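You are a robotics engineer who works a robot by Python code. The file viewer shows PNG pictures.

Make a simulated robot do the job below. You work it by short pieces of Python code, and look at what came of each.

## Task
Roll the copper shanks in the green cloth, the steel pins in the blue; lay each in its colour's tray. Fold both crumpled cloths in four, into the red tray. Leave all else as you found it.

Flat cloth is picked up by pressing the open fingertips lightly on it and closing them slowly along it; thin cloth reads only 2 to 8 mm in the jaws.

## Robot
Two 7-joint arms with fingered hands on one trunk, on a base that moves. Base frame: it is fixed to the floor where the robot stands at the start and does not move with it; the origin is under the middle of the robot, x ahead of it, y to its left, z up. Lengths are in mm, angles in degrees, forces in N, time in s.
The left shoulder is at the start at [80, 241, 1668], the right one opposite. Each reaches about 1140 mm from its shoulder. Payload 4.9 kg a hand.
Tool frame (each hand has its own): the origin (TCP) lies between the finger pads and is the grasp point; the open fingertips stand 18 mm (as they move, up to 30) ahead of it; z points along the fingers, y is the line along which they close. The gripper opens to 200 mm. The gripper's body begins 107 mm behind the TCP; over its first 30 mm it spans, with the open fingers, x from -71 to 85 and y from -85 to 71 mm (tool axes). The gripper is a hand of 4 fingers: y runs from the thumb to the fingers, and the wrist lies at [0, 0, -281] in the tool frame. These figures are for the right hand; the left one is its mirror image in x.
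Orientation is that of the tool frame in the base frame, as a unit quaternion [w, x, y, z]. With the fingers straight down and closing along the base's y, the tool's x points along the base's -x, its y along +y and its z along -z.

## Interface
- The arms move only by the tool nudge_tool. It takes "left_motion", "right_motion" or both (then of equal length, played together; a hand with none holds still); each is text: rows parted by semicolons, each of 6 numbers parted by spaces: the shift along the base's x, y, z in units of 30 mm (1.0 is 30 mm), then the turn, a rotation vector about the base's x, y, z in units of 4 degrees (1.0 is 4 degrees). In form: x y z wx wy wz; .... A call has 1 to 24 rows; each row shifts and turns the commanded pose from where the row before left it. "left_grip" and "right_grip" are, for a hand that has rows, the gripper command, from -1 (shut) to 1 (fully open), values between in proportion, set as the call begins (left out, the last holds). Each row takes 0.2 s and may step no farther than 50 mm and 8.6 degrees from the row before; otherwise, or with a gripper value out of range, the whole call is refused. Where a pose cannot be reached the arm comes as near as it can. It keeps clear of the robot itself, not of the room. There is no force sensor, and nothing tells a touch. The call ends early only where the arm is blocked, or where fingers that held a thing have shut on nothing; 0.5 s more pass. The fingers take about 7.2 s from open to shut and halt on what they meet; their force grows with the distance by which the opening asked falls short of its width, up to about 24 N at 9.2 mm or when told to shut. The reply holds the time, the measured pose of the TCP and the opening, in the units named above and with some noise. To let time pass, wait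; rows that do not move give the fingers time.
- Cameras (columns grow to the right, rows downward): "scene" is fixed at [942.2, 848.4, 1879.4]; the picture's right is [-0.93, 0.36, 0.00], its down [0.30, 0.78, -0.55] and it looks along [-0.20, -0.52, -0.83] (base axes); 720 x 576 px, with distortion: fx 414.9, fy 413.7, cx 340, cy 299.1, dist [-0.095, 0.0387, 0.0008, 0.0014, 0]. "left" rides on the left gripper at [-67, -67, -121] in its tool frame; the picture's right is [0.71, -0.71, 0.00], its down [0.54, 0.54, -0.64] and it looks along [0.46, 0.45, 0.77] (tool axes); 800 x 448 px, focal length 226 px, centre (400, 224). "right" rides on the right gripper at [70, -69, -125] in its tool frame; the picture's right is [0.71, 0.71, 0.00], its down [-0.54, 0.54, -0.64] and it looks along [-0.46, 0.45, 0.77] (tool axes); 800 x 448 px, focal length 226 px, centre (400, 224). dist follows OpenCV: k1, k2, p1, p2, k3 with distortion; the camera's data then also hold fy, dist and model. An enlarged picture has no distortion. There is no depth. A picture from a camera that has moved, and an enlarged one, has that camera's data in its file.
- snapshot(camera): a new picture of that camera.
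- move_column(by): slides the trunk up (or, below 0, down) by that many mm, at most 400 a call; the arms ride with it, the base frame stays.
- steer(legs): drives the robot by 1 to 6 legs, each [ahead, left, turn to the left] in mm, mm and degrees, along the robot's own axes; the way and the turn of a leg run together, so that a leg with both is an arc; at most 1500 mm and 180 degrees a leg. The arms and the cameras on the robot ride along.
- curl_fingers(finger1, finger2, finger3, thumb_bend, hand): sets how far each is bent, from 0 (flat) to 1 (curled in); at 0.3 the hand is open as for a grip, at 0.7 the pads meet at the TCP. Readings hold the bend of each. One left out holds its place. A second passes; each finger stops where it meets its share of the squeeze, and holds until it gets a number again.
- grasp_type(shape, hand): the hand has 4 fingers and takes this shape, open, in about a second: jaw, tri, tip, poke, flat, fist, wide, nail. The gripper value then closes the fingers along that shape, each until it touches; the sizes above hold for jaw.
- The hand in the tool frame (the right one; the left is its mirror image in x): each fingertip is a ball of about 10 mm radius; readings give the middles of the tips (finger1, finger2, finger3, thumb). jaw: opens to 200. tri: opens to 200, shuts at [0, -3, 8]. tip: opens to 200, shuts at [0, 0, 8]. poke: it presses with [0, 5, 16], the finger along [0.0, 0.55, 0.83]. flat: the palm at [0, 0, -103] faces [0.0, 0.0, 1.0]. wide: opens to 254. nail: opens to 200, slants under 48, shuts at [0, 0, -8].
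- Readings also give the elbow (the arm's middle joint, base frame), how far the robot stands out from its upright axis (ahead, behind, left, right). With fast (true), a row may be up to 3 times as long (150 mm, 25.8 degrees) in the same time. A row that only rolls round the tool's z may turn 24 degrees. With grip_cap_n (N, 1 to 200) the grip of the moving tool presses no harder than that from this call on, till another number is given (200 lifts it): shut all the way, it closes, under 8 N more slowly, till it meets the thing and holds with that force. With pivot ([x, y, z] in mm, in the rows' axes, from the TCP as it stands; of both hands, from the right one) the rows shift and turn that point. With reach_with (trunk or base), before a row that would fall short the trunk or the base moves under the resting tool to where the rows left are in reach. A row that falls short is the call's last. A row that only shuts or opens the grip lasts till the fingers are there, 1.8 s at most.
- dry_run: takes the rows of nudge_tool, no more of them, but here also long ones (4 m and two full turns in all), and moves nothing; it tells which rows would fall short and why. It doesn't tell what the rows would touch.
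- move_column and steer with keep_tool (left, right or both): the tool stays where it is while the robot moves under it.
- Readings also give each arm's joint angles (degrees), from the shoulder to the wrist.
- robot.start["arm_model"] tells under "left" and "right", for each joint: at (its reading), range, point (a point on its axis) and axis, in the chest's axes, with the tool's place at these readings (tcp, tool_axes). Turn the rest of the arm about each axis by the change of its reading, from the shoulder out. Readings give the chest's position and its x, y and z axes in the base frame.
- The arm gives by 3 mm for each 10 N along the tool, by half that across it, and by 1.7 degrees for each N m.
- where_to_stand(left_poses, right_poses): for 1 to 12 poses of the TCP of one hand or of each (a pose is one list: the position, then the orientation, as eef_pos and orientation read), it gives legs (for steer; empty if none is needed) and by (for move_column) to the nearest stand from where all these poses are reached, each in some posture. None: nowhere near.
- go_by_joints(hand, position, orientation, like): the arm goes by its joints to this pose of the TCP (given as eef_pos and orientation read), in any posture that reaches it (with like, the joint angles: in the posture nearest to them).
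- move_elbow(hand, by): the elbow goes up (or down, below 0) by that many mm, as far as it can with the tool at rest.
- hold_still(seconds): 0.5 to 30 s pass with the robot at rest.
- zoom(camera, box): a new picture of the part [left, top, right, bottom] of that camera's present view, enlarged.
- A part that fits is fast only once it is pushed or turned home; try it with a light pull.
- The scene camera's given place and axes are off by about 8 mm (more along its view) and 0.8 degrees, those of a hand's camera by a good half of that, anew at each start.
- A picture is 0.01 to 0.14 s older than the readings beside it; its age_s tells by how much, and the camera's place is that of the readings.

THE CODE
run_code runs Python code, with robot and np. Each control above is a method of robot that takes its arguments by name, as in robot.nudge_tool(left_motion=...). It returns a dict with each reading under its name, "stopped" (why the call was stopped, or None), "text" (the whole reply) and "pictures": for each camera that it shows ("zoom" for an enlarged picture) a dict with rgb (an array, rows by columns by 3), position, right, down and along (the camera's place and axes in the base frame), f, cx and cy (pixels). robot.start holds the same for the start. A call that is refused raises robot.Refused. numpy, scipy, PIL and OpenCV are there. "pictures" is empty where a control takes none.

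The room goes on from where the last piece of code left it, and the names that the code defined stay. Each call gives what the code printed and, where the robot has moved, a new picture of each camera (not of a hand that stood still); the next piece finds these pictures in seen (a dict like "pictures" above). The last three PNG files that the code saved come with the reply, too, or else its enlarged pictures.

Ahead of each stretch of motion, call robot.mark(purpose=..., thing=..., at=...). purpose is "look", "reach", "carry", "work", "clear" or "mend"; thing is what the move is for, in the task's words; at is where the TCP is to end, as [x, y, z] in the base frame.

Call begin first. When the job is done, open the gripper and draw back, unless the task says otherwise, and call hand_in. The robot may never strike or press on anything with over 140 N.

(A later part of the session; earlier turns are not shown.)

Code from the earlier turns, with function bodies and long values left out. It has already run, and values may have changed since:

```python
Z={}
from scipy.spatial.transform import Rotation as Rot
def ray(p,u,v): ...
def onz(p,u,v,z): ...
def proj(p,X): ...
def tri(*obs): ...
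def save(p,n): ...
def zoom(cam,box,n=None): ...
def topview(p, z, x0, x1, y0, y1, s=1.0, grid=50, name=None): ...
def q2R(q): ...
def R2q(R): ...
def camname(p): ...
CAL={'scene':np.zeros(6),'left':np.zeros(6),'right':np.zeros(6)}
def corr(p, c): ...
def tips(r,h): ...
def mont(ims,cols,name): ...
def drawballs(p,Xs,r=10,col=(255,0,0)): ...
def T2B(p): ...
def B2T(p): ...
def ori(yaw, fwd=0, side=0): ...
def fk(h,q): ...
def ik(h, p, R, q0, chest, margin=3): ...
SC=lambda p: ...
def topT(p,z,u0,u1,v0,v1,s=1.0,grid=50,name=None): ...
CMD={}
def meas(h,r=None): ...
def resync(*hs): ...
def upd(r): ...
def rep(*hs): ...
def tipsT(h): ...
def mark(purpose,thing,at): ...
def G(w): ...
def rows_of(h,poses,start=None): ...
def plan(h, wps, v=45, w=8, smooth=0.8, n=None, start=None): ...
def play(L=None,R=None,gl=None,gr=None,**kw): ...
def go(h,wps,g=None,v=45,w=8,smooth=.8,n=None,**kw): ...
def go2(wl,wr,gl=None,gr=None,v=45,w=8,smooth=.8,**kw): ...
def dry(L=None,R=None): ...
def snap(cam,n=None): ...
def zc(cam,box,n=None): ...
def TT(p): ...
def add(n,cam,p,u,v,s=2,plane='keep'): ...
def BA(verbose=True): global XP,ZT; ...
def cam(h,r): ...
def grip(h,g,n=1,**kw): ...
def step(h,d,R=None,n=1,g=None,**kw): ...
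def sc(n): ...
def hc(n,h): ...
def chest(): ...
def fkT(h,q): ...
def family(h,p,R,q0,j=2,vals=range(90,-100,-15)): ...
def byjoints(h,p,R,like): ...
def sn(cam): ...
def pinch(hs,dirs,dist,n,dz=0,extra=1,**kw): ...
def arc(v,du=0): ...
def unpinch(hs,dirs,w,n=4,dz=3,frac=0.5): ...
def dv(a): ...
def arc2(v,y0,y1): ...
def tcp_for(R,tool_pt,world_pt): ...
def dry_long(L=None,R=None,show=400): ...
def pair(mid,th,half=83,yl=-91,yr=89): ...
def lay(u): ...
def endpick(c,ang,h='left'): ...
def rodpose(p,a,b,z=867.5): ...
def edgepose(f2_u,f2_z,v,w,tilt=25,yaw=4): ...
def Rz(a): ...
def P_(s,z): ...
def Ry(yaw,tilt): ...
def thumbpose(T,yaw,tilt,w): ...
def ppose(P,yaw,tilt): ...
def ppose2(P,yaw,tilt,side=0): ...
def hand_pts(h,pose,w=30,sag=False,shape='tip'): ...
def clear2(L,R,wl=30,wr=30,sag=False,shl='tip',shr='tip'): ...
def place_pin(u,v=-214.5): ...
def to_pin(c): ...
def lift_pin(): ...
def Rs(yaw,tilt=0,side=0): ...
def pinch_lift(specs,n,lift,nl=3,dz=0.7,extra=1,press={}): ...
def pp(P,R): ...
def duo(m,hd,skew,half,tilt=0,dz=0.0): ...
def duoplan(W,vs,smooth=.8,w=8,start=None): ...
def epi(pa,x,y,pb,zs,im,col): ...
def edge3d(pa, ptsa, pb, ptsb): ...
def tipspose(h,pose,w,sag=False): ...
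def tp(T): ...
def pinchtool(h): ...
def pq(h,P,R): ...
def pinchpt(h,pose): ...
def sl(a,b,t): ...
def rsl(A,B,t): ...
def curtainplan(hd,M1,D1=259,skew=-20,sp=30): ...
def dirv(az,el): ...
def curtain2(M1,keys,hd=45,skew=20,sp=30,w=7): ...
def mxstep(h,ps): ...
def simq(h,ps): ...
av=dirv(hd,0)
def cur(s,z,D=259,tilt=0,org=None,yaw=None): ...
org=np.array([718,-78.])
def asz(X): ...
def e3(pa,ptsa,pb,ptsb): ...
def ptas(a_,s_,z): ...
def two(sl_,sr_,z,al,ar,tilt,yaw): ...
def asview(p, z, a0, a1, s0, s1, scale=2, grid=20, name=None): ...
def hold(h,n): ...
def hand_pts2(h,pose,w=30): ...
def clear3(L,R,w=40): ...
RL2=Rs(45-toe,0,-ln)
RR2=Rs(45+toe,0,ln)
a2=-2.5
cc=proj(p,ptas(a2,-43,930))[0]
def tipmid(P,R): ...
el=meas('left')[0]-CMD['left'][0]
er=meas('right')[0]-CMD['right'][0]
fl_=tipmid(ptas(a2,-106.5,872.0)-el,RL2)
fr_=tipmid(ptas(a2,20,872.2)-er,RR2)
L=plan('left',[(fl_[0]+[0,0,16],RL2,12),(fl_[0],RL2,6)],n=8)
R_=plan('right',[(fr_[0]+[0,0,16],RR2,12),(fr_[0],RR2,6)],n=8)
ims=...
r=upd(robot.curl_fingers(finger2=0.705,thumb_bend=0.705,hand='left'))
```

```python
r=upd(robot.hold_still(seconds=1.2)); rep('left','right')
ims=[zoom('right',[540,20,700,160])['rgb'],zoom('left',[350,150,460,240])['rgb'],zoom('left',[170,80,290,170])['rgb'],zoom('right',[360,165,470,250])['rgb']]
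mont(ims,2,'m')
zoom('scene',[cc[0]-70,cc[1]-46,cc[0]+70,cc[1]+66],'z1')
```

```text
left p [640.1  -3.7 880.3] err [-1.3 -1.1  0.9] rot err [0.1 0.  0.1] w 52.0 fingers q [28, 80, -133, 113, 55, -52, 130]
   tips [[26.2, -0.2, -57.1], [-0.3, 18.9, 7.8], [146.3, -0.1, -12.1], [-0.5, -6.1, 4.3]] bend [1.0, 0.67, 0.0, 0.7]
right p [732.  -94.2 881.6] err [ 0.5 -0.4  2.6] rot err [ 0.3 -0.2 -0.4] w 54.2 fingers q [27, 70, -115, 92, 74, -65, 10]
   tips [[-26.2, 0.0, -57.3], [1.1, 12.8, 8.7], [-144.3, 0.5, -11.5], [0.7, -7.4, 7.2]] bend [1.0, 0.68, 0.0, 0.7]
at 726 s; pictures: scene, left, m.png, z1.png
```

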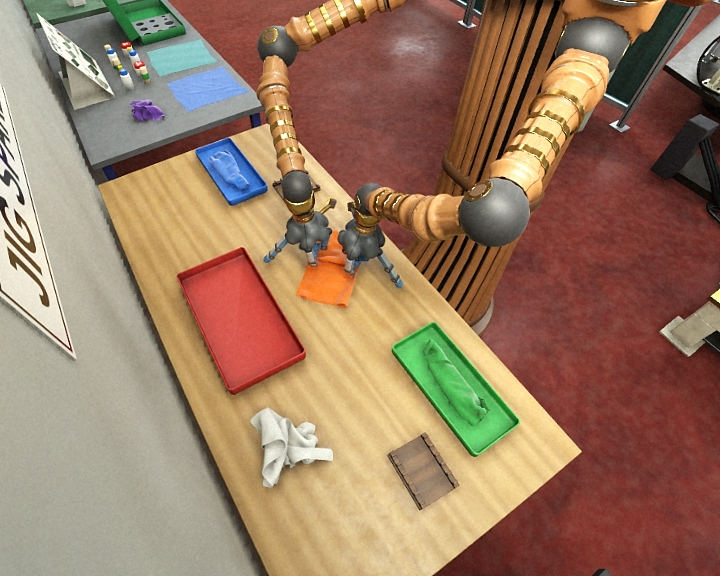

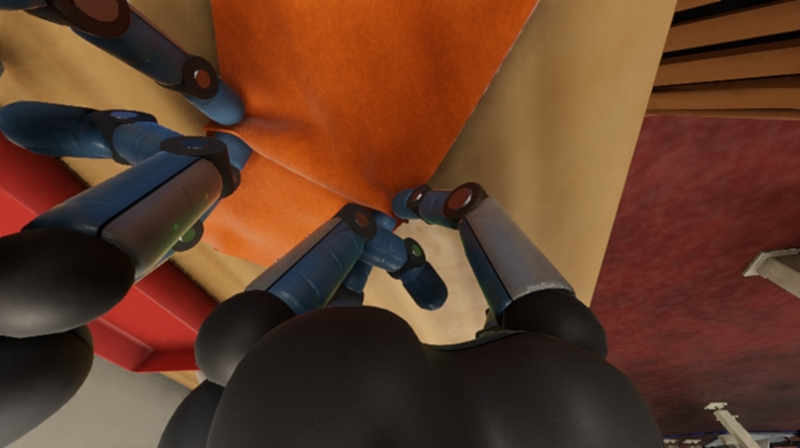

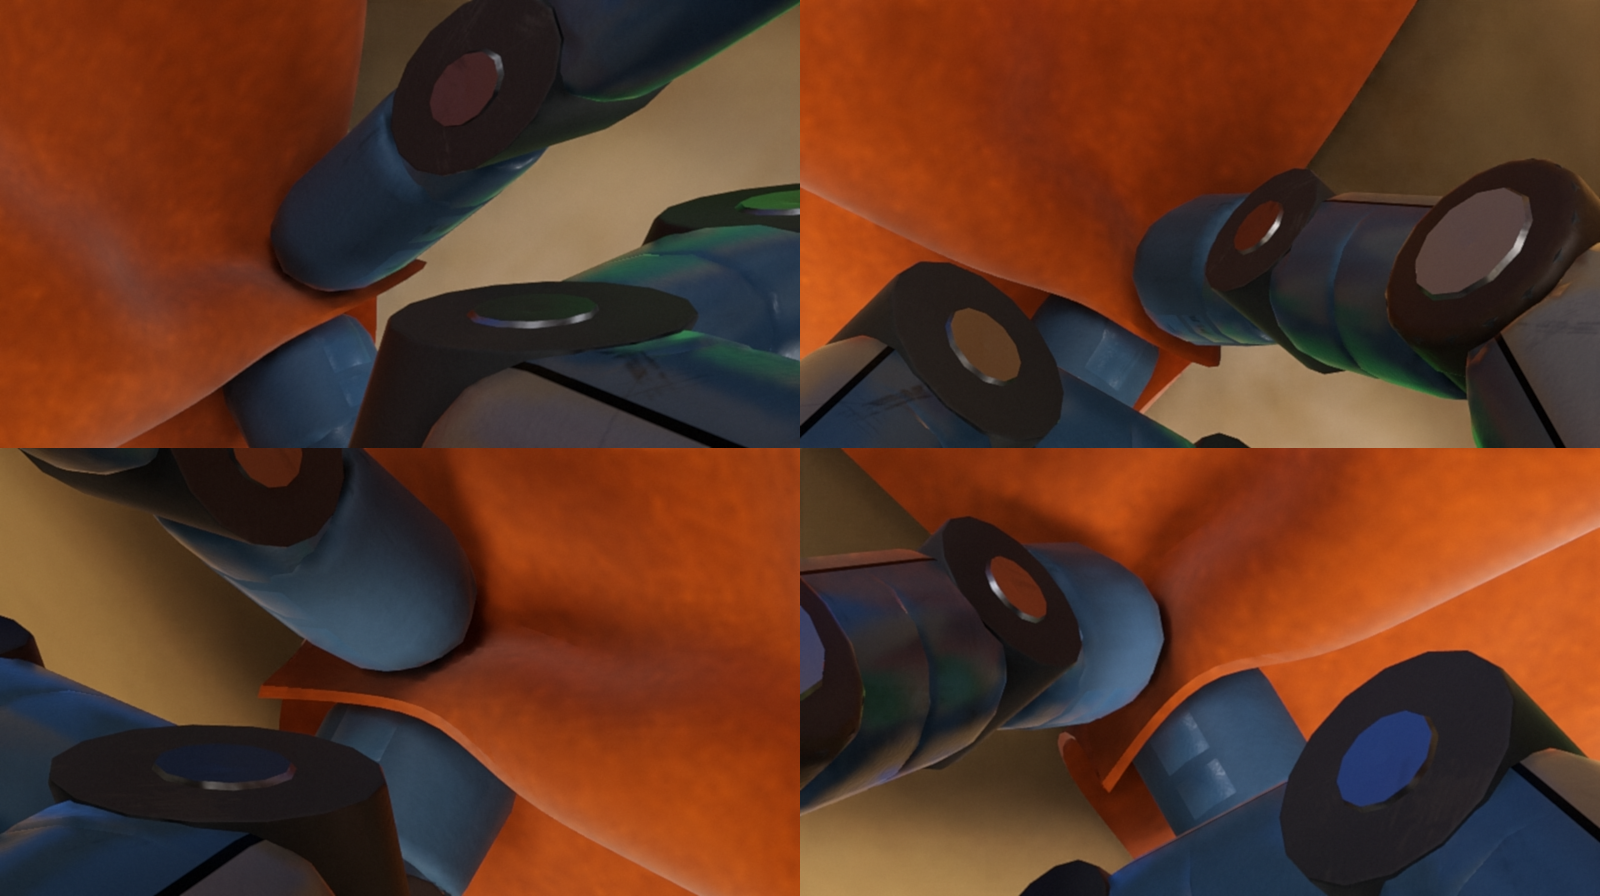

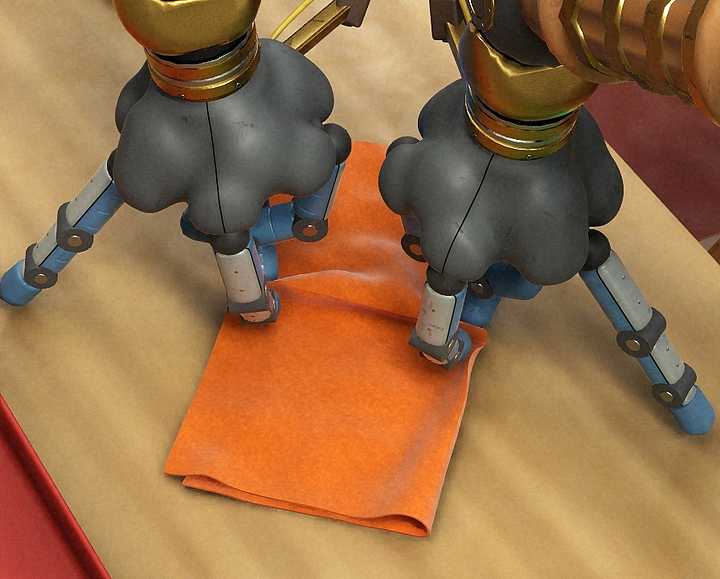

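```python
pl0=CMD['left'][0];pr0=CMD['right'][0]
zs=[4,11,22,38,57,78,100,122,143,161,174,181]
L=[(pl0+[0,0,z],RL2) for z in zs];R_=[(pr0+[0,0,z],RR2) for z in zs]
r=robot.dry_run(left_motion=rows_of('left',L),right_motion=rows_of('right',R_)); print(r['text'][:60])
assert r['text'].startswith('every')
mark('work','orange cloth',R_[-1][0])
r=play(L,R_)
rep('left','right')
p=sn('scene'); cc=proj(p,ptas(a2,-43,1000))[0]
zoom('scene',[cc[0]-70,cc[1]-56,cc[0]+70,cc[1]+56],'z1')
```

```text
every row is in reach
left fingertips at the last pose, as n
left p [ 640.3   -3.1 1060.8] err [-1.1 -0.5  0.4] rot err [0.1 0.  0.1] w 52.5 fingers q [33, 97, -120, 128, 71, -58, 129]
   tips [[26.2, -0.2, -57.1], [0.4, 13.2, 10.4], [146.3, -0.1, -12.1], [-0.1, -5.4, 4.9]] bend [1.0, 0.68, 0.0, 0.7]
right p [ 731.5  -95.  1059.9] err [-0.  -1.2 -0.1] rot err [0.2 0.  0. ] w 54.1 fingers q [30, 83, -106, 106, 85, -75, 15]
   tips [[-26.2, 0.0, -57.3], [0.1, 12.9, 9.8], [-144.3, 0.5, -11.5], [0.7, -7.4, 7.2]] bend [1.0, 0.68, 0.0, 0.7]
at 729 s; pictures: scene, right, left, z1.png
```

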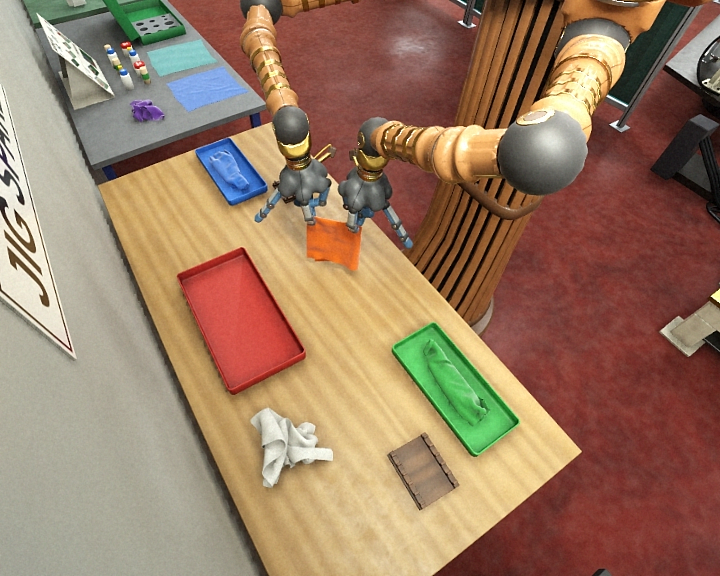

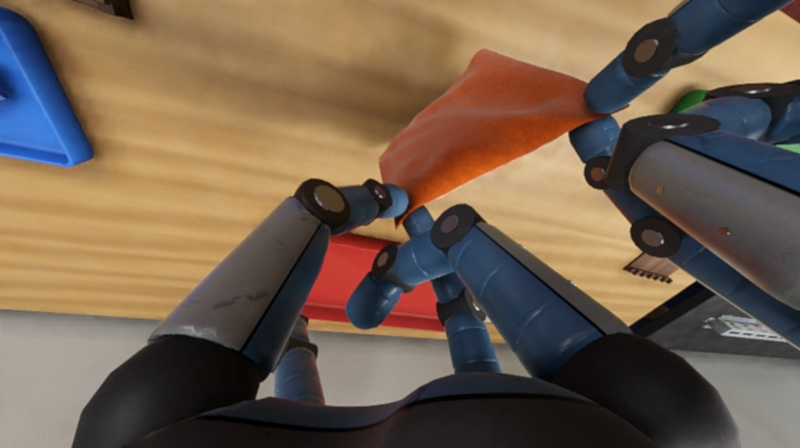

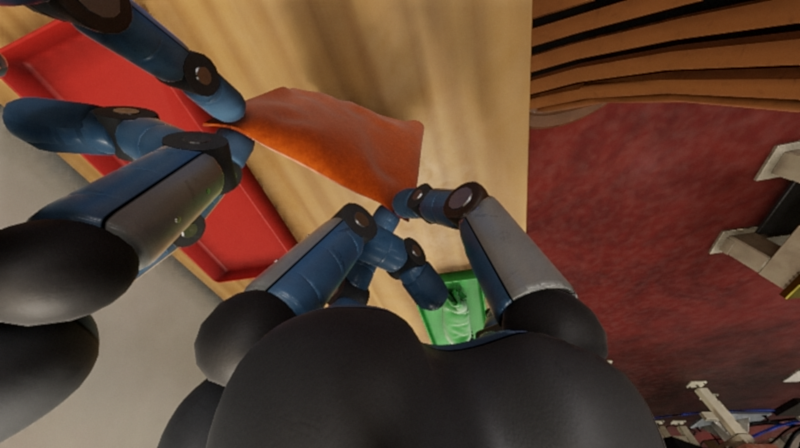

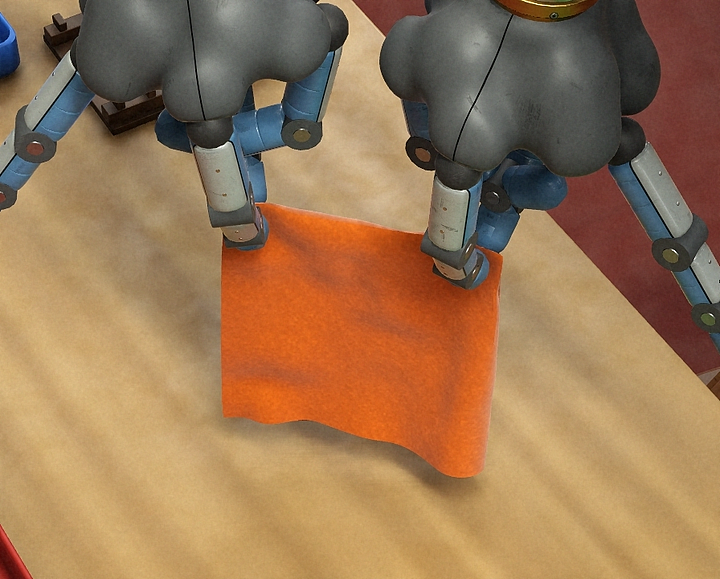

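```python
pl=sn('left');pr=sn('right');ps=sc('z1')
PT={h:pinchtool(h) for h in('left','right')}; print(PT)
PL0=pinchpt('left',CMD['left']);PR0=pinchpt('right',CMD['right']); print(asz([PL0,PR0]))
for o in [((pr,484,49),(pl,422,123)),((pr,380,160),(pl,283,87))]:
    X,e=tri(*o); print(asz(X),e, proj(ps,X).round())
def ona(p,x,y,a_):
    o,d=ray(p,x,y); t=(a_-(o-np.r_[org,0])@av)/(d@av); return o+d*t
for a_ in(0,6,12): print(a_,asz([ona(ps,224,416,a_),ona(ps,478,478,a_),ona(ps,340,432,a_)]).tolist())
zoom('scene',[160,235,325,400],'z2'); topview(sc('z2'),864,880,1150,-270,210,s=1.6,grid=20,name='t')
```

```text
{'left': array([0.15, 3.9 , 7.65]), 'right': array([0.4 , 2.75, 8.5 ])}
[[ 2.7000e+00 -1.0570e+02  1.0528e+03]
 [ 7.0000e-01  1.8600e+01  1.0516e+03]]
[[ -41.  -104.4  918.6]] [0.2, 0.2] [[481. 360.]]
[[ -9.8  32.  959.2]] [1.0, 1.0] [[240. 312.]]
0 [[-0.0, 44.1, 874.0], [-0.0, -113.7, 859.6], [-0.0, -28.4, 879.3]]
6 [[6.0, 41.9, 881.7], [6.0, -114.6, 867.4], [6.0, -30.0, 887.0]]
12 [[12.0, 39.7, 889.5], [12.0, -115.6, 875.3], [12.0, -31.6, 894.7]]
at 731 s; pictures: z2.png, t.png
```

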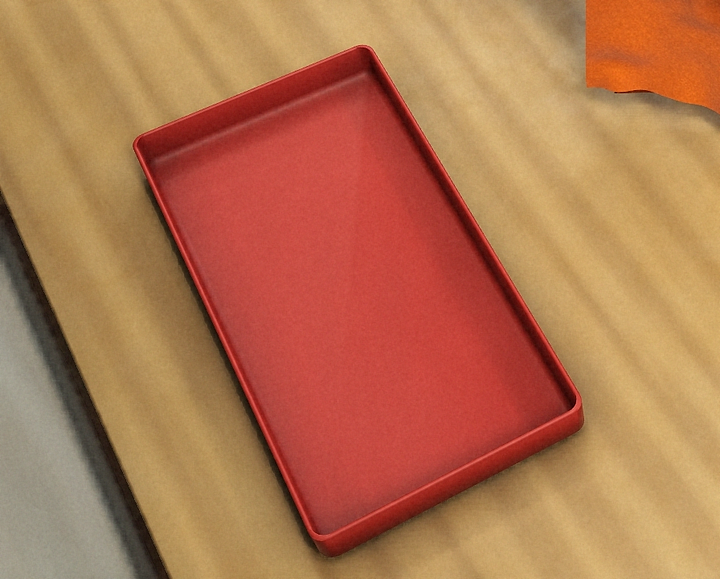

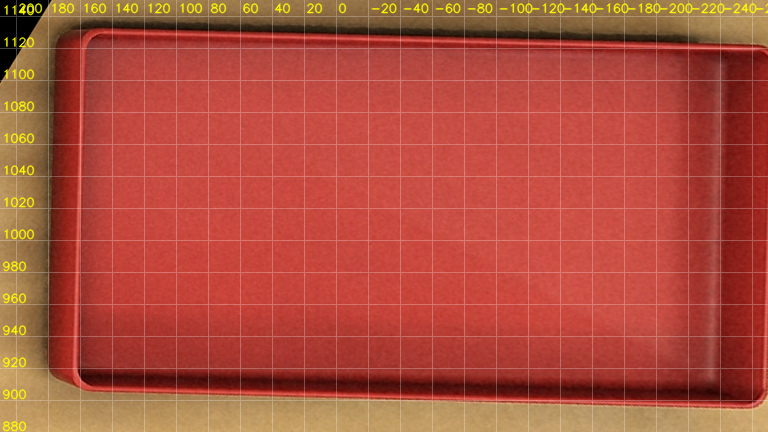

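```python
Mp=(PL0+PR0)/2
rel={h:(Rz(-45)@(CMD[h][0]-Mp),Rz(-45)@CMD[h][1]) for h in('left','right')}
def pair(M,head,tilt):
    Q=Rz(head)@Rot.from_rotvec([0,-np.radians(tilt),0]).as_matrix()
    return tuple((np.array(M,float)+Q@rel[h][0],Q@rel[h][1]) for h in('left','right'))
def pairplan(keys,v=35,w=6,smooth=0.9,start=None):
    # keys: (M,head,tilt[,speed]); rigid pair motion
    Qf=lambda hd_,t_: Rz(hd_)@Rot.from_rotvec([0,-np.radians(t_),0]).as_matrix()
    ps_=plan('left',[(k[0],Qf(k[1],k[2]),k[3] if len(k)>3 else v) for k in keys],w=w,smooth=smooth,start=(np.array(start[0],float),Qf(start[1],start[2])))
    return [[(p+Q@rel[h][0],Q@rel[h][1]) for p,Q in ps_] for h in('left','right')]
L,R_=pairplan([((880,-110,1072),15,18,36),((1090,-130,1068),-1.5,34,34),((1168,-131,1050),-1.5,41,20)],start=(Mp,45,0))
L2,R2=pairplan([((1160,-131,1012),-1.5,40,16),((1100,-131,985),-1.5,34,22),((1040,-131,950),-1.5,25,22),((995,-131,915),-1.5,16,18),((970,-131,896),-1.5,12,10)],start=((1168,-131,1050),-1.5,41))
print(len(L),len(L2),mxstep('left',L),mxstep('right',R_))
LL=L[1::2]+[L[-1]]+L2[::2]+[L2[-1]];RR=R_[1::2]+[R_[-1]]+R2[::2]+[R2[-1]]
r=robot.dry_run(left_motion=rows_of('left',LL),right_motion=rows_of('right',RR)); print(r['text'][:700])
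for h,ps_ in(('left',L+L2),('right',R_+R2)):
    pts=[hand_pts2(h,p_,4) for p_ in ps_]
    print(h,'max u',max((a[:,0]+b).max() for a,b in pts).round(), 'rim clearance',min((np.hypot(a[:,0]-910,np.maximum(a[:,2]-897,0))-b).min() for a,b in pts).round())
```

```text
18 17 (np.float64(38.3), np.float64(5.9)) (np.float64(30.6), np.float64(5.9))
every row is in reach
left fingertips at the last pose, as now bent (base frame): [[953.0, 156.0, 958.0], [975.0, 124.0, 897.0], [976.0, 272.0, 909.0], [956.0, 127.0, 898.0]]
right fingertips at the last pose, as now bent (base frame): [[986.0, -31.0, 957.0], [996.0, 7.0, 896.0], [1046.0, -129.0, 907.0], [977.0, -2.0, 894.0]]
left max u 1212.0 rim clearance 18.0
right max u 1201.0 rim clearance 14.0
at 731 s; pictures: scene
```

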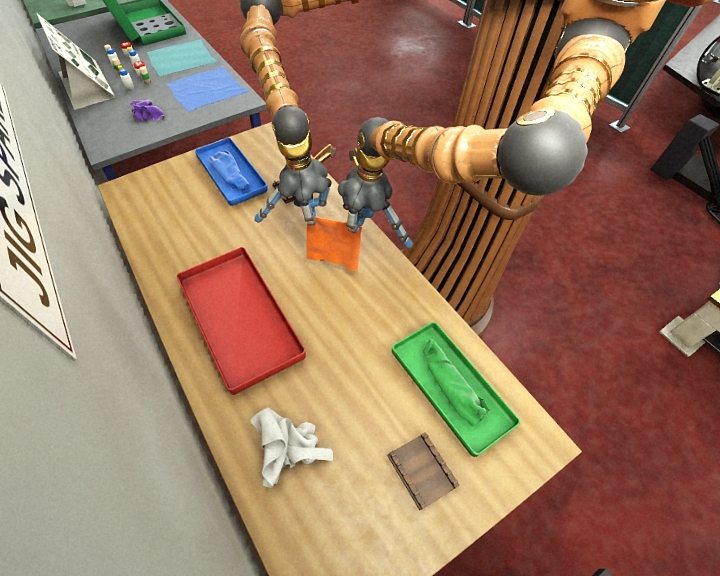

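```python
L,R_=pairplan([((880,-110,1074),15,18,34),((1090,-130,1068),-1.5,34,32),((1162,-131,1048),-1.5,41,18)],start=(Mp,45,0),smooth=1.1)
mark('carry','orange cloth',(R_[-1][0]))
r=play(L,R_)
rep('left','right')
p=sn('scene'); cc=proj(p,np.array([1130,-131,960.]))[0]
zoom('scene',[cc[0]-70,cc[1]-56,cc[0]+70,cc[1]+56],'z1')
```

```text
left p [1155.7  -68.9 1052.9] err [-0.7 -2.   0.4] rot err [ 0.4  0.  -0.3] w 52.5 fingers q [7, 86, -123, 53, 69, -33, 51]
   tips [[26.2, -0.2, -57.1], [0.4, 13.2, 10.4], [146.3, -0.1, -12.1], [-0.1, -5.4, 4.9]] bend [1.0, 0.68, 0.0, 0.7]
right p [1152.4 -196.2 1051.2] err [-0.3 -1.2 -0.5] rot err [ 0.1  0.1 -0.1] w 53.9 fingers q [24, 75, -100, 62, 52, -43, 39]
   tips [[-26.2, 0.0, -57.3], [0.1, 12.9, 9.8], [-144.3, 0.5, -11.5], [0.2, -8.6, 5.9]] bend [1.0, 0.68, 0.0, 0.7]
at 736 s; pictures: scene, right, left, z1.png
```

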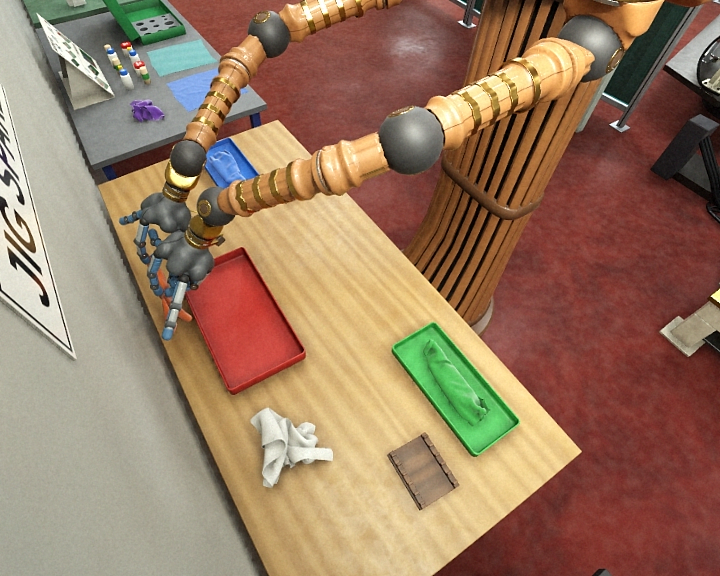

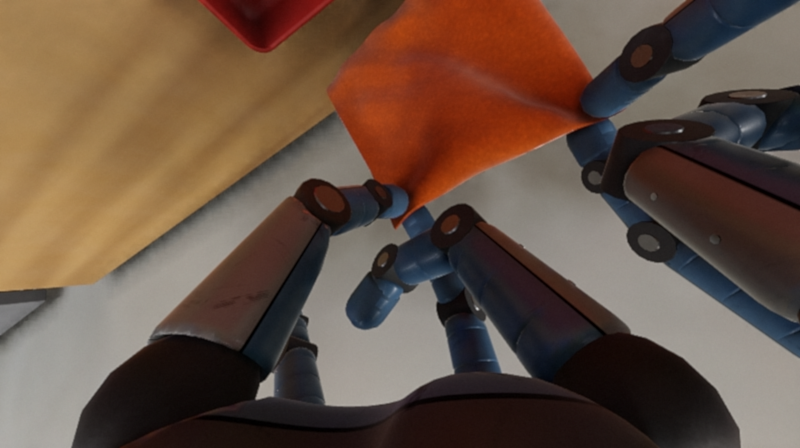

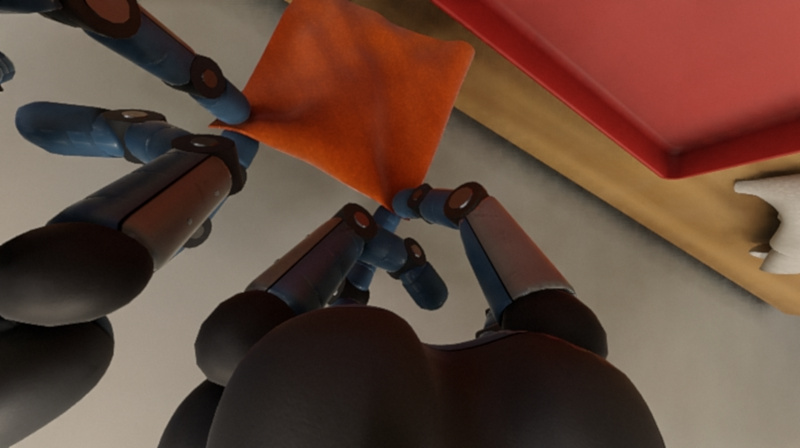

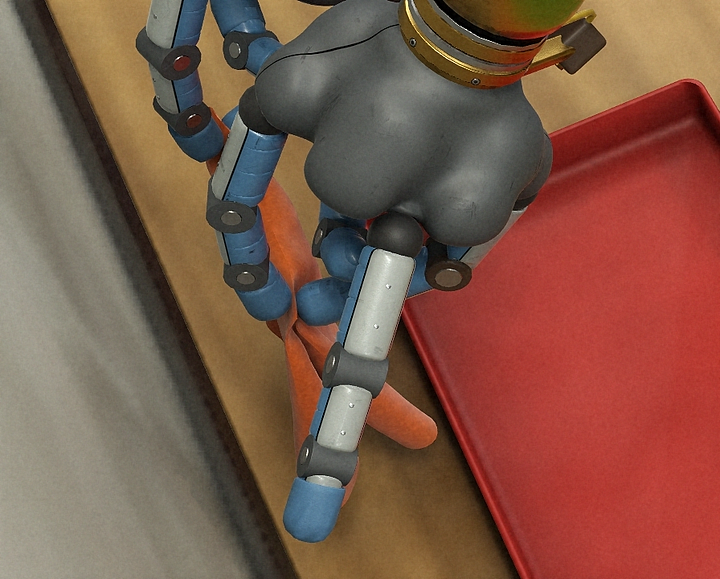

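```python
ps=sc('z1');pl=TT(corr(seen['left'],CAL['left']))
X,e=tri((ps,428,442),(pl,472,45)); print(X,e)
assert X[0]>1128
L,R_=pairplan([((1160,-131,1020),-1.5,40,16),((1105,-131,990),-1.5,34,20),((1042,-131,952),-1.5,25,20),((998,-131,917),-1.5,16,17),((972,-131,897),-1.5,12,10)],start=((1162,-131,1048),-1.5,41))
r=robot.dry_run(left_motion=rows_of('left',L),right_motion=rows_of('right',R_)); print(len(L),r['text'][:60])
assert r['text'].startswith('every')
mark('carry','orange cloth',(R_[-1][0]))
r=play(L,R_)
rep('left','right')
p=sn('scene'); cc=proj(p,np.array([1010,-131,890.]))[0]
zoom('scene',[cc[0]-60,cc[1]-48,cc[0]+60,cc[1]+48],'z1')
```

```text
[1138.7  -72.5  893.3] [1.5, 1.5]
17 every row is in reach
left fingertips at the last pose, as n
left p [967.9 -68.2 905.3] err [-1.5 -1.2  0.8] rot err [ 0.4  0.  -0. ] w 52.7 fingers q [10, 79, -121, 60, 90, -47, 37]
   tips [[26.2, -0.2, -57.1], [-0.1, 12.6, 8.4], [146.3, -0.1, -12.1], [-0.3, -7.3, 4.8]] bend [1.0, 0.68, 0.0, 0.7]
right p [ 965.3 -195.9  903.2] err [-0.2 -0.9 -0.8] rot err [-0.  -0.2  0.1] w 53.9 fingers q [29, 68, -103, 68, 69, -59, 31]
   tips [[-26.2, 0.0, -57.3], [0.1, 12.9, 9.8], [-144.3, 0.5, -11.5], [0.1, -7.7, 6.2]] bend [1.0, 0.68, 0.0, 0.7]
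at 740 s; pictures: scene, right, left, z1.png
```

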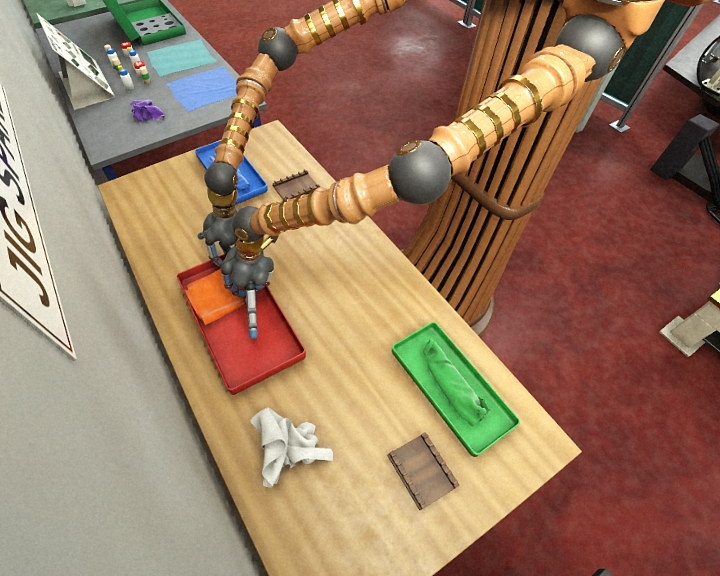

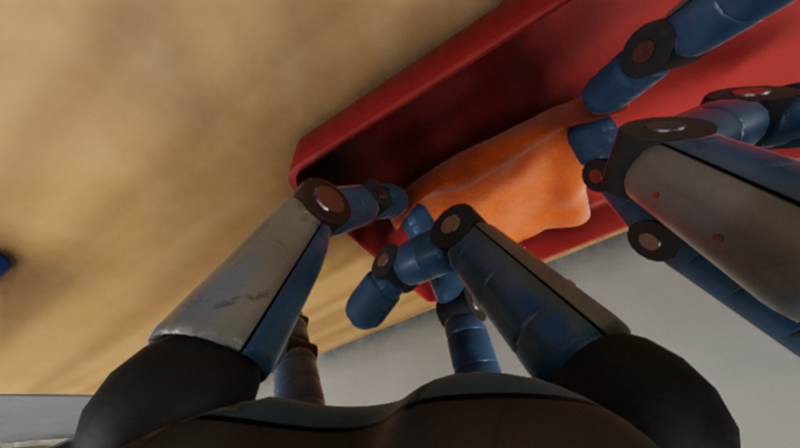

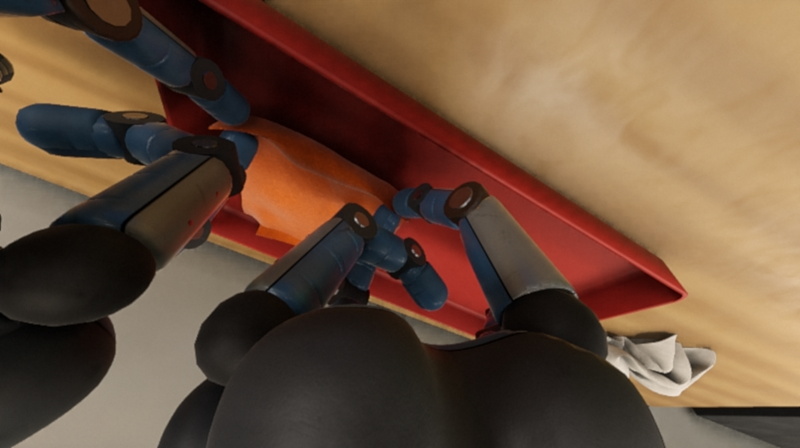

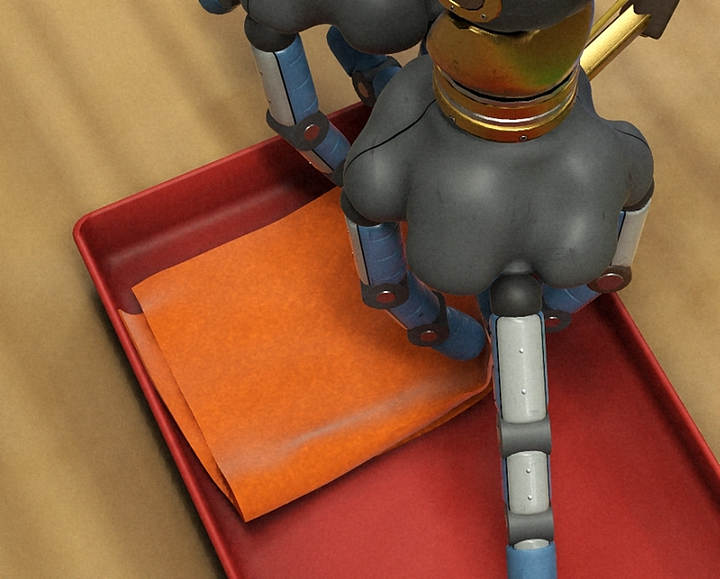

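```python
ps=sc('z1')
for z in(870,880,890): print(z,[onz(ps,x,y,z).round().tolist() for x,y in[(133,288),(246,521),(119,311),(160,400),(213,470)]])
print([onz(ps,x,y,899).round().tolist() for x,y in[(80,240),(150,395),(225,560),(620,305)]])
pl=TT(corr(seen['left'],CAL['left']));pr=TT(corr(seen['right'],CAL['right']))
print(tri((ps,246,521),(pr,588,220)),tri((ps,133,288),(pl,243,208)),tri((ps,119,311),(pl,257,234)))
zoom('right',[470,110,640,260],'z2');zoom('left',[200,110,400,260],'z3')
```

```text
870 [[1107.0, -212.0, 870.0], [1109.0, -54.0, 870.0], [1118.0, -202.0, 870.0], [1119.0, -140.0, 870.0], [1112.0, -89.0, 870.0]]
880 [[1107.0, -203.0, 880.0], [1109.0, -47.0, 880.0], [1117.0, -194.0, 880.0], [1119.0, -133.0, 880.0], [1112.0, -81.0, 880.0]]
890 [[1107.0, -195.0, 890.0], [1109.0, -40.0, 890.0], [1117.0, -185.0, 890.0], [1119.0, -125.0, 890.0], [1112.0, -74.0, 890.0]]
[[1118.0, -229.0, 899.0], [1122.0, -123.0, 899.0], [1124.0, -19.0, 899.0], [908.0, -53.0, 899.0]]
(array([1110.8,  -48.2,  883.2]), [3.6, 3.6]) (array([1106.7, -215.5,  864.7]), [0.6, 0.6]) (array([1117.3, -189. ,  883.7]), [1.2, 1.2])
at 740 s; pictures: z2.png, z3.png
```

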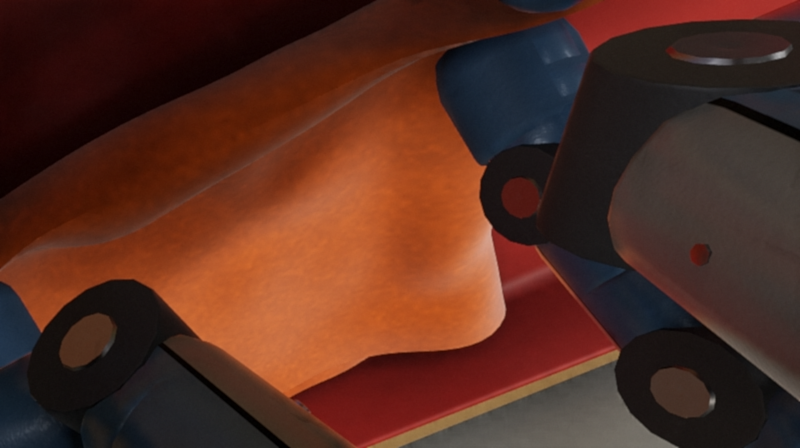

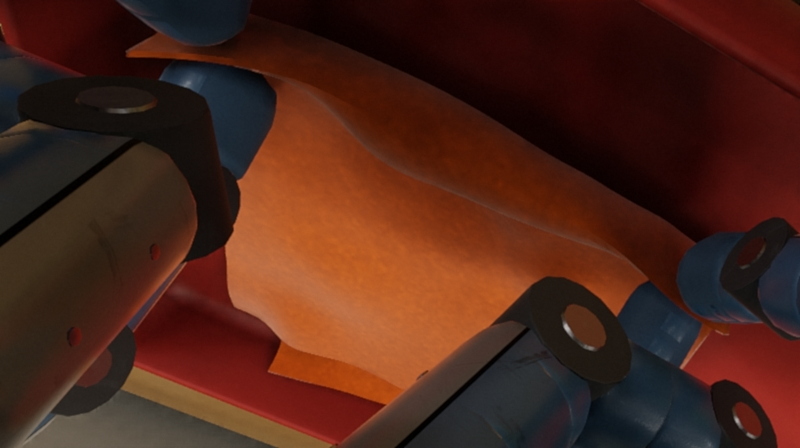

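```python
L,R_=pairplan([((951,-131,897),-1.5,0,7)],start=((972,-131,897),-1.5,12),w=4)
for h,ps_ in(('left',L),('right',R_)):
    for w_ in (4,20):
        pts=[hand_pts2(h,p_,w_) for p_ in ps_]
        print(h,w_,'rim clearance',[round((np.hypot(a[:,0]-908,np.maximum(a[:,2]-897,0))-b).min()) for a,b in pts],tipspose(h,ps_[-1],4)[[0,2]].round().tolist())
r=robot.dry_run(left_motion=rows_of('left',L),right_motion=rows_of('right',R_)); print(len(L),r['text'][:60])
assert r['text'].startswith('every')
r=play(L,R_)
rep('left','right')
zoom('scene',[cc[0]-60,cc[1]-48,cc[0]+60,cc[1]+48],'z1')
```

```text
left 4 rim clearance [21, 19, 18, 15, 13] [[994.0, 73.0, 902.0], [907.0, -204.0, 935.0]]
left 20 rim clearance [16, 15, 12, 9, 8] [[994.0, 73.0, 902.0], [907.0, -204.0, 935.0]]
right 4 rim clearance [17, 16, 14, 11, 9] [[910.0, -56.0, 934.0], [983.0, -337.0, 901.0]]
right 20 rim clearance [12, 12, 8, 5, 4] [[910.0, -56.0, 934.0], [983.0, -337.0, 901.0]]
5 every row is in reach
left fingertips at the last pose, as n
left p [949.2 -68.6 906.1] err [-0.9 -1.6  0.9] rot err [ 0.1 -0.1 -0.1] w 52.7 fingers q [7, 75, -114, 49, 101, -59, 24]
   tips [[26.2, -0.2, -57.1], [-0.1, 12.6, 8.4], [146.3, -0.1, -12.1], [-0.3, -7.3, 4.8]] bend [1.0, 0.68, 0.0, 0.7]
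right p [ 946.5 -195.8  904.4] err [ 0.4 -0.6 -0.4] rot err [ 0.2 -0.3  0.1] w 53.9 fingers q [24, 68, -99, 59, 80, -68, 22]
   tips [[-26.2, 0.0, -57.3], [0.1, 12.9, 9.8], [-144.3, 0.5, -11.5], [0.1, -7.7, 6.2]] bend [1.0, 0.68, 0.0, 0.7]
at 742 s; pictures: scene, right, left, z1.png
```

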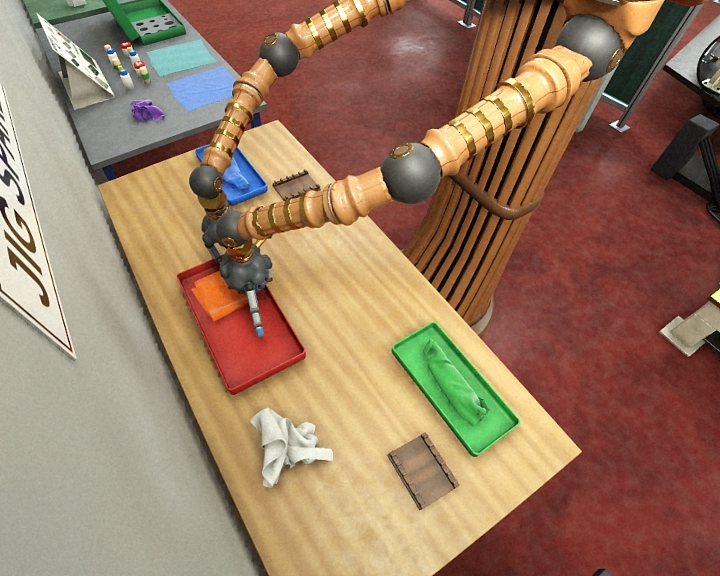

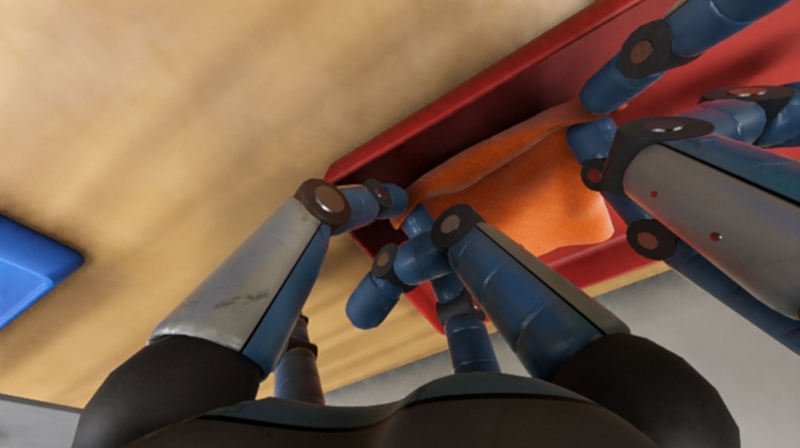

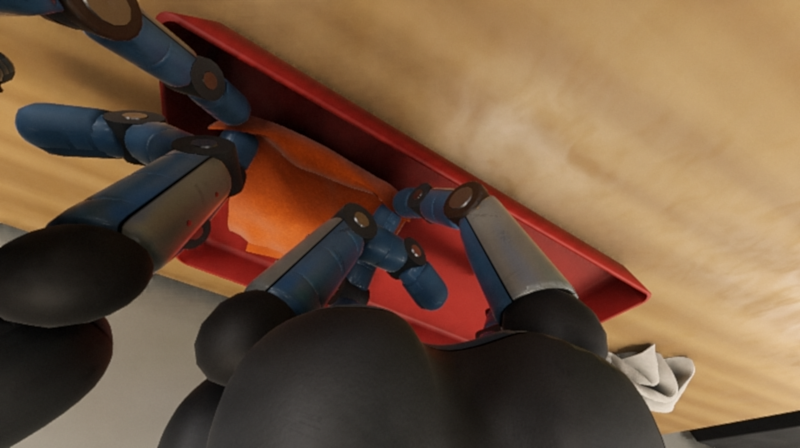

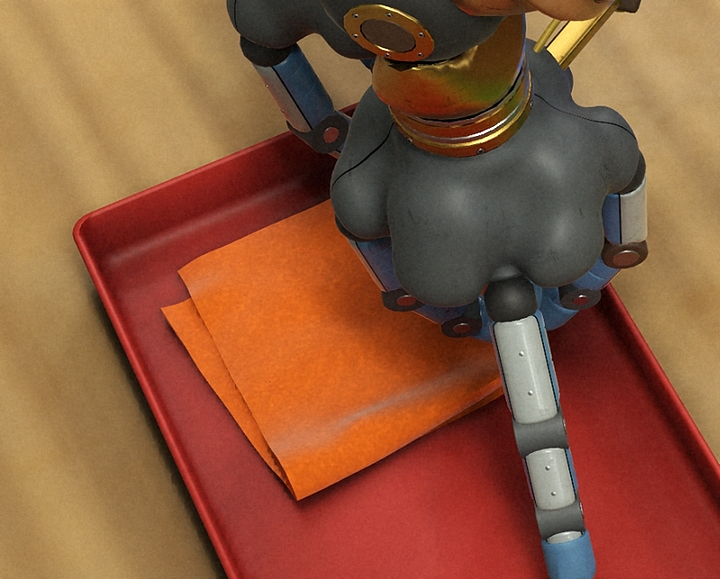

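```python
mark('clear','orange cloth',CMD['right'][0]+[-30,0,110])
r=upd(robot.curl_fingers(finger2=0.63,hand='right'))
r=upd(robot.curl_fingers(finger2=0.63,hand='left')); rep('left','right')
L,R_=pairplan([((949,-131,912),-1.5,0,6),((938,-131,935),-1.5,0,12),((905,-131,1005),-1.5,0,24)],start=((951,-131,897),-1.5,0),w=4,smooth=0.7)
n=len(L); sp=[np.array([0,25.,0])*max(0,(k-4)/(n-5))**1.5 for k in range(n)]
L=[(p+s_,R) for (p,R),s_ in zip(L,sp)];R_=[(p-s_,R) for (p,R),s_ in zip(R_,sp)]
r=robot.dry_run(left_motion=rows_of('left',L),right_motion=rows_of('right',R_)); print(len(L),r['text'][:60])
assert r['text'].startswith('every')
r=play(L,R_)
rep('left','right')
zoom('scene',[cc[0]-60,cc[1]-48,cc[0]+60,cc[1]+48],'z1')
```

```text
left p [949.3 -68.2 905.7] err [-0.9 -1.2  0.5] rot err [ 0.1 -0.1 -0.1] w 52.1 fingers q [7, 75, -114, 49, 101, -59, 24]
   tips [[26.2, -0.2, -57.1], [0.1, 19.5, 9.0], [146.3, -0.1, -12.1], [-0.2, -6.5, 4.0]] bend [1.0, 0.66, 0.0, 0.7]
right p [ 946.4 -195.7  904.4] err [ 0.3 -0.6 -0.4] rot err [ 0.2 -0.3  0.1] w 52.6 fingers q [24, 68, -99, 59, 80, -68, 22]
   tips [[-26.2, 0.0, -57.3], [-0.2, 26.7, 8.0], [-144.3, 0.5, -11.5], [-0.8, -5.9, 4.0]] bend [1.0, 0.63, 0.0, 0.71]
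10 every row is in reach
left fingertips at the last pose, as n
left p [ 902.4  -43.  1014.2] err [-1.8 -1.   1. ] rot err [ 0.1 -0.2 -0. ] w 52.1 fingers q [18, 88, -116, 75, 100, -60, 37]
   tips [[26.2, -0.2, -57.1], [0.1, 27.6, 8.2], [146.3, -0.1, -12.1], [-0.2, -6.5, 4.0]] bend [1.0, 0.63, 0.0, 0.7]
right p [ 899.9 -220.5 1013.1] err [-0.2 -0.4  0.3] rot err [ 0.2 -0.3  0.1] w 52.5 fingers q [36, 75, -100, 81, 82, -74, 32]
   tips [[-26.2, 0.0, -57.3], [0.6, 28.0, 8.0], [-144.3, 0.5, -11.5], [-0.8, -5.9, 4.0]] bend [1.0, 0.63, 0.0, 0.71]
at 747 s; pictures: scene, right, left, z1.png
```

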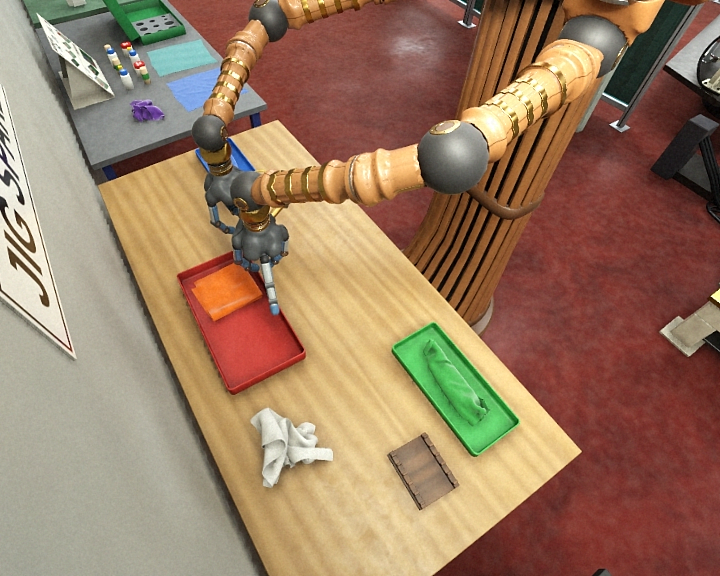

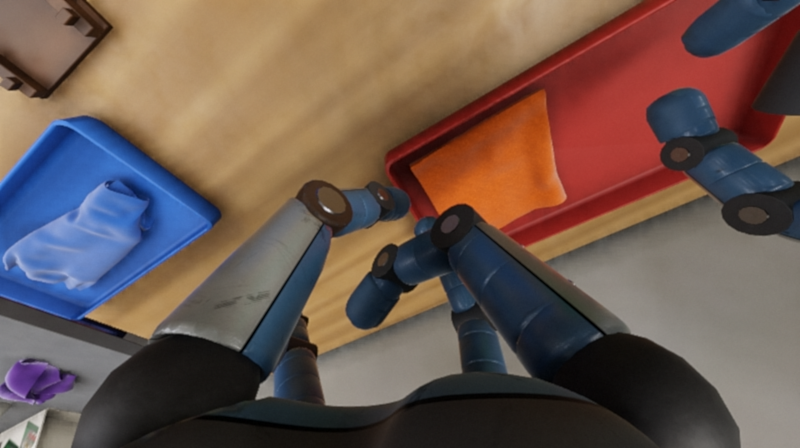

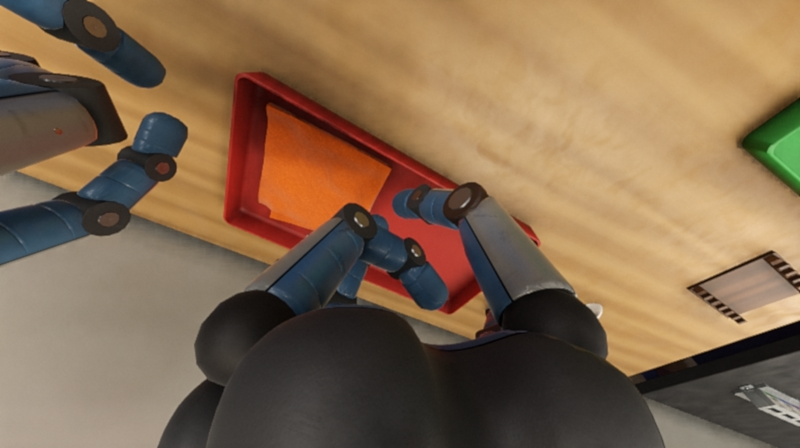

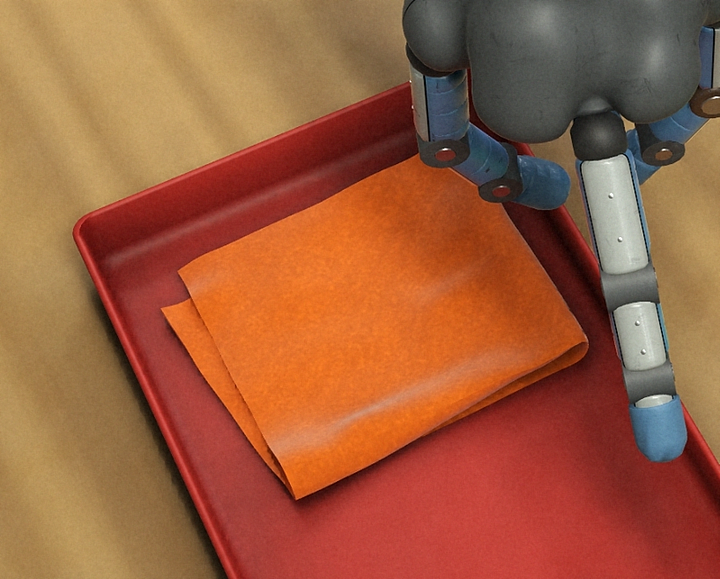

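```python
zoom('scene',[240,400,345,495],'w0')
pw=sc('w0')
topview(pw,863,950,1200,230,490,s=2.8,grid=20,name='t')
save(Z['l2'],'l2c') if 'l2' in Z else None
print(chest())
```

```text
(np.float64(157.1417654833053), np.float64(-62.63166563959379), np.float64(1509.7), np.float64(-0.3288354058013144))
at 747 s; pictures: w0.png, t.png, l2c.png
```

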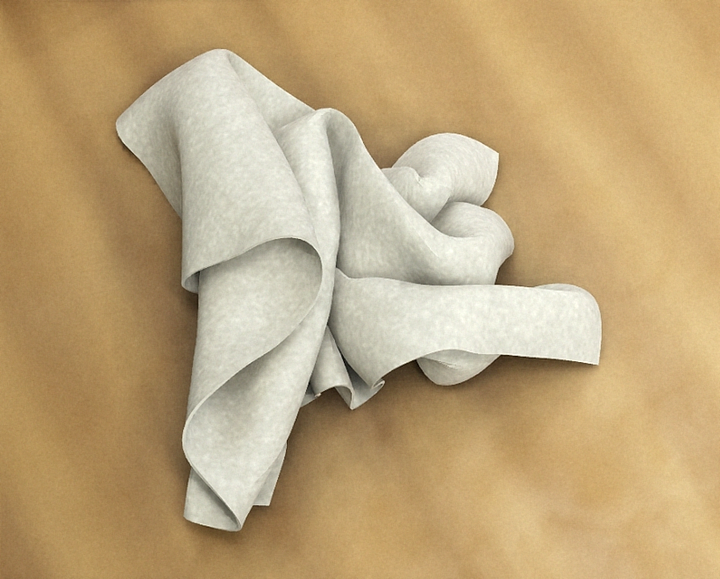

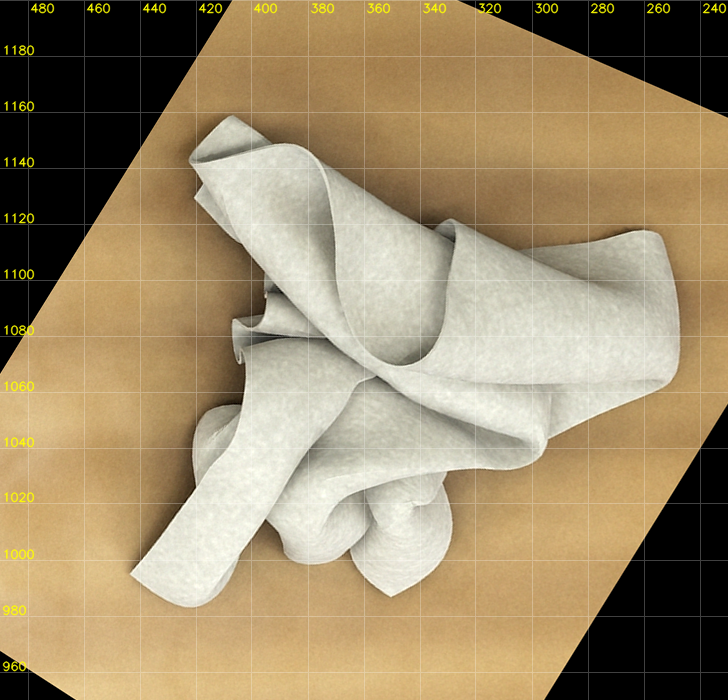

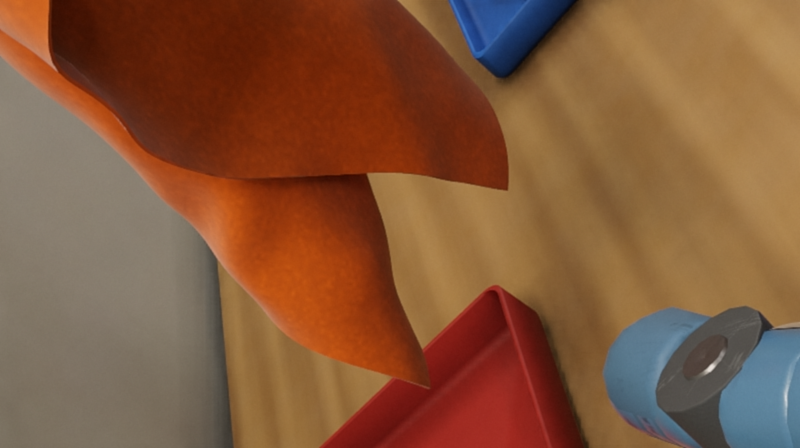

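```python
for k,p in Z.items():
    pt=TT(p); q=proj(pt,np.array([1000,430,870.]))[0]; d=np.array([1000,430,870.])-pt['position']
    if 0<q[0]<p['rgb'].shape[1] and 0<q[1]<p['rgb'].shape[0] and d@pt['along']>0: print(k,pt['position'].round(),round(p['f']),q.round(),round(np.linalg.norm(d)/p['f'],2))
save(Z['e'],'a');save(Z['w1'],'b')
zoom('scene',[290,432,340,476],'w2')
```

```text
e [1093.  643. 1879.] 2288 [559. 332.] 0.45
r1 [ 398. -785. 1184.] 506 [689. 406.] 2.75
w1 [ 721.  397. 1096.] 578 [561. 285.] 0.62
r8 [ 699.  -26. 1285.] 532 [404. 383.] 1.29
r [ 801. -274. 1129.] 1011 [729.  44.] 0.77
w0 [1093.  643. 1879.] 2409 [555. 320.] 0.43
at 747 s; pictures: a.png, b.png, w2.png
```

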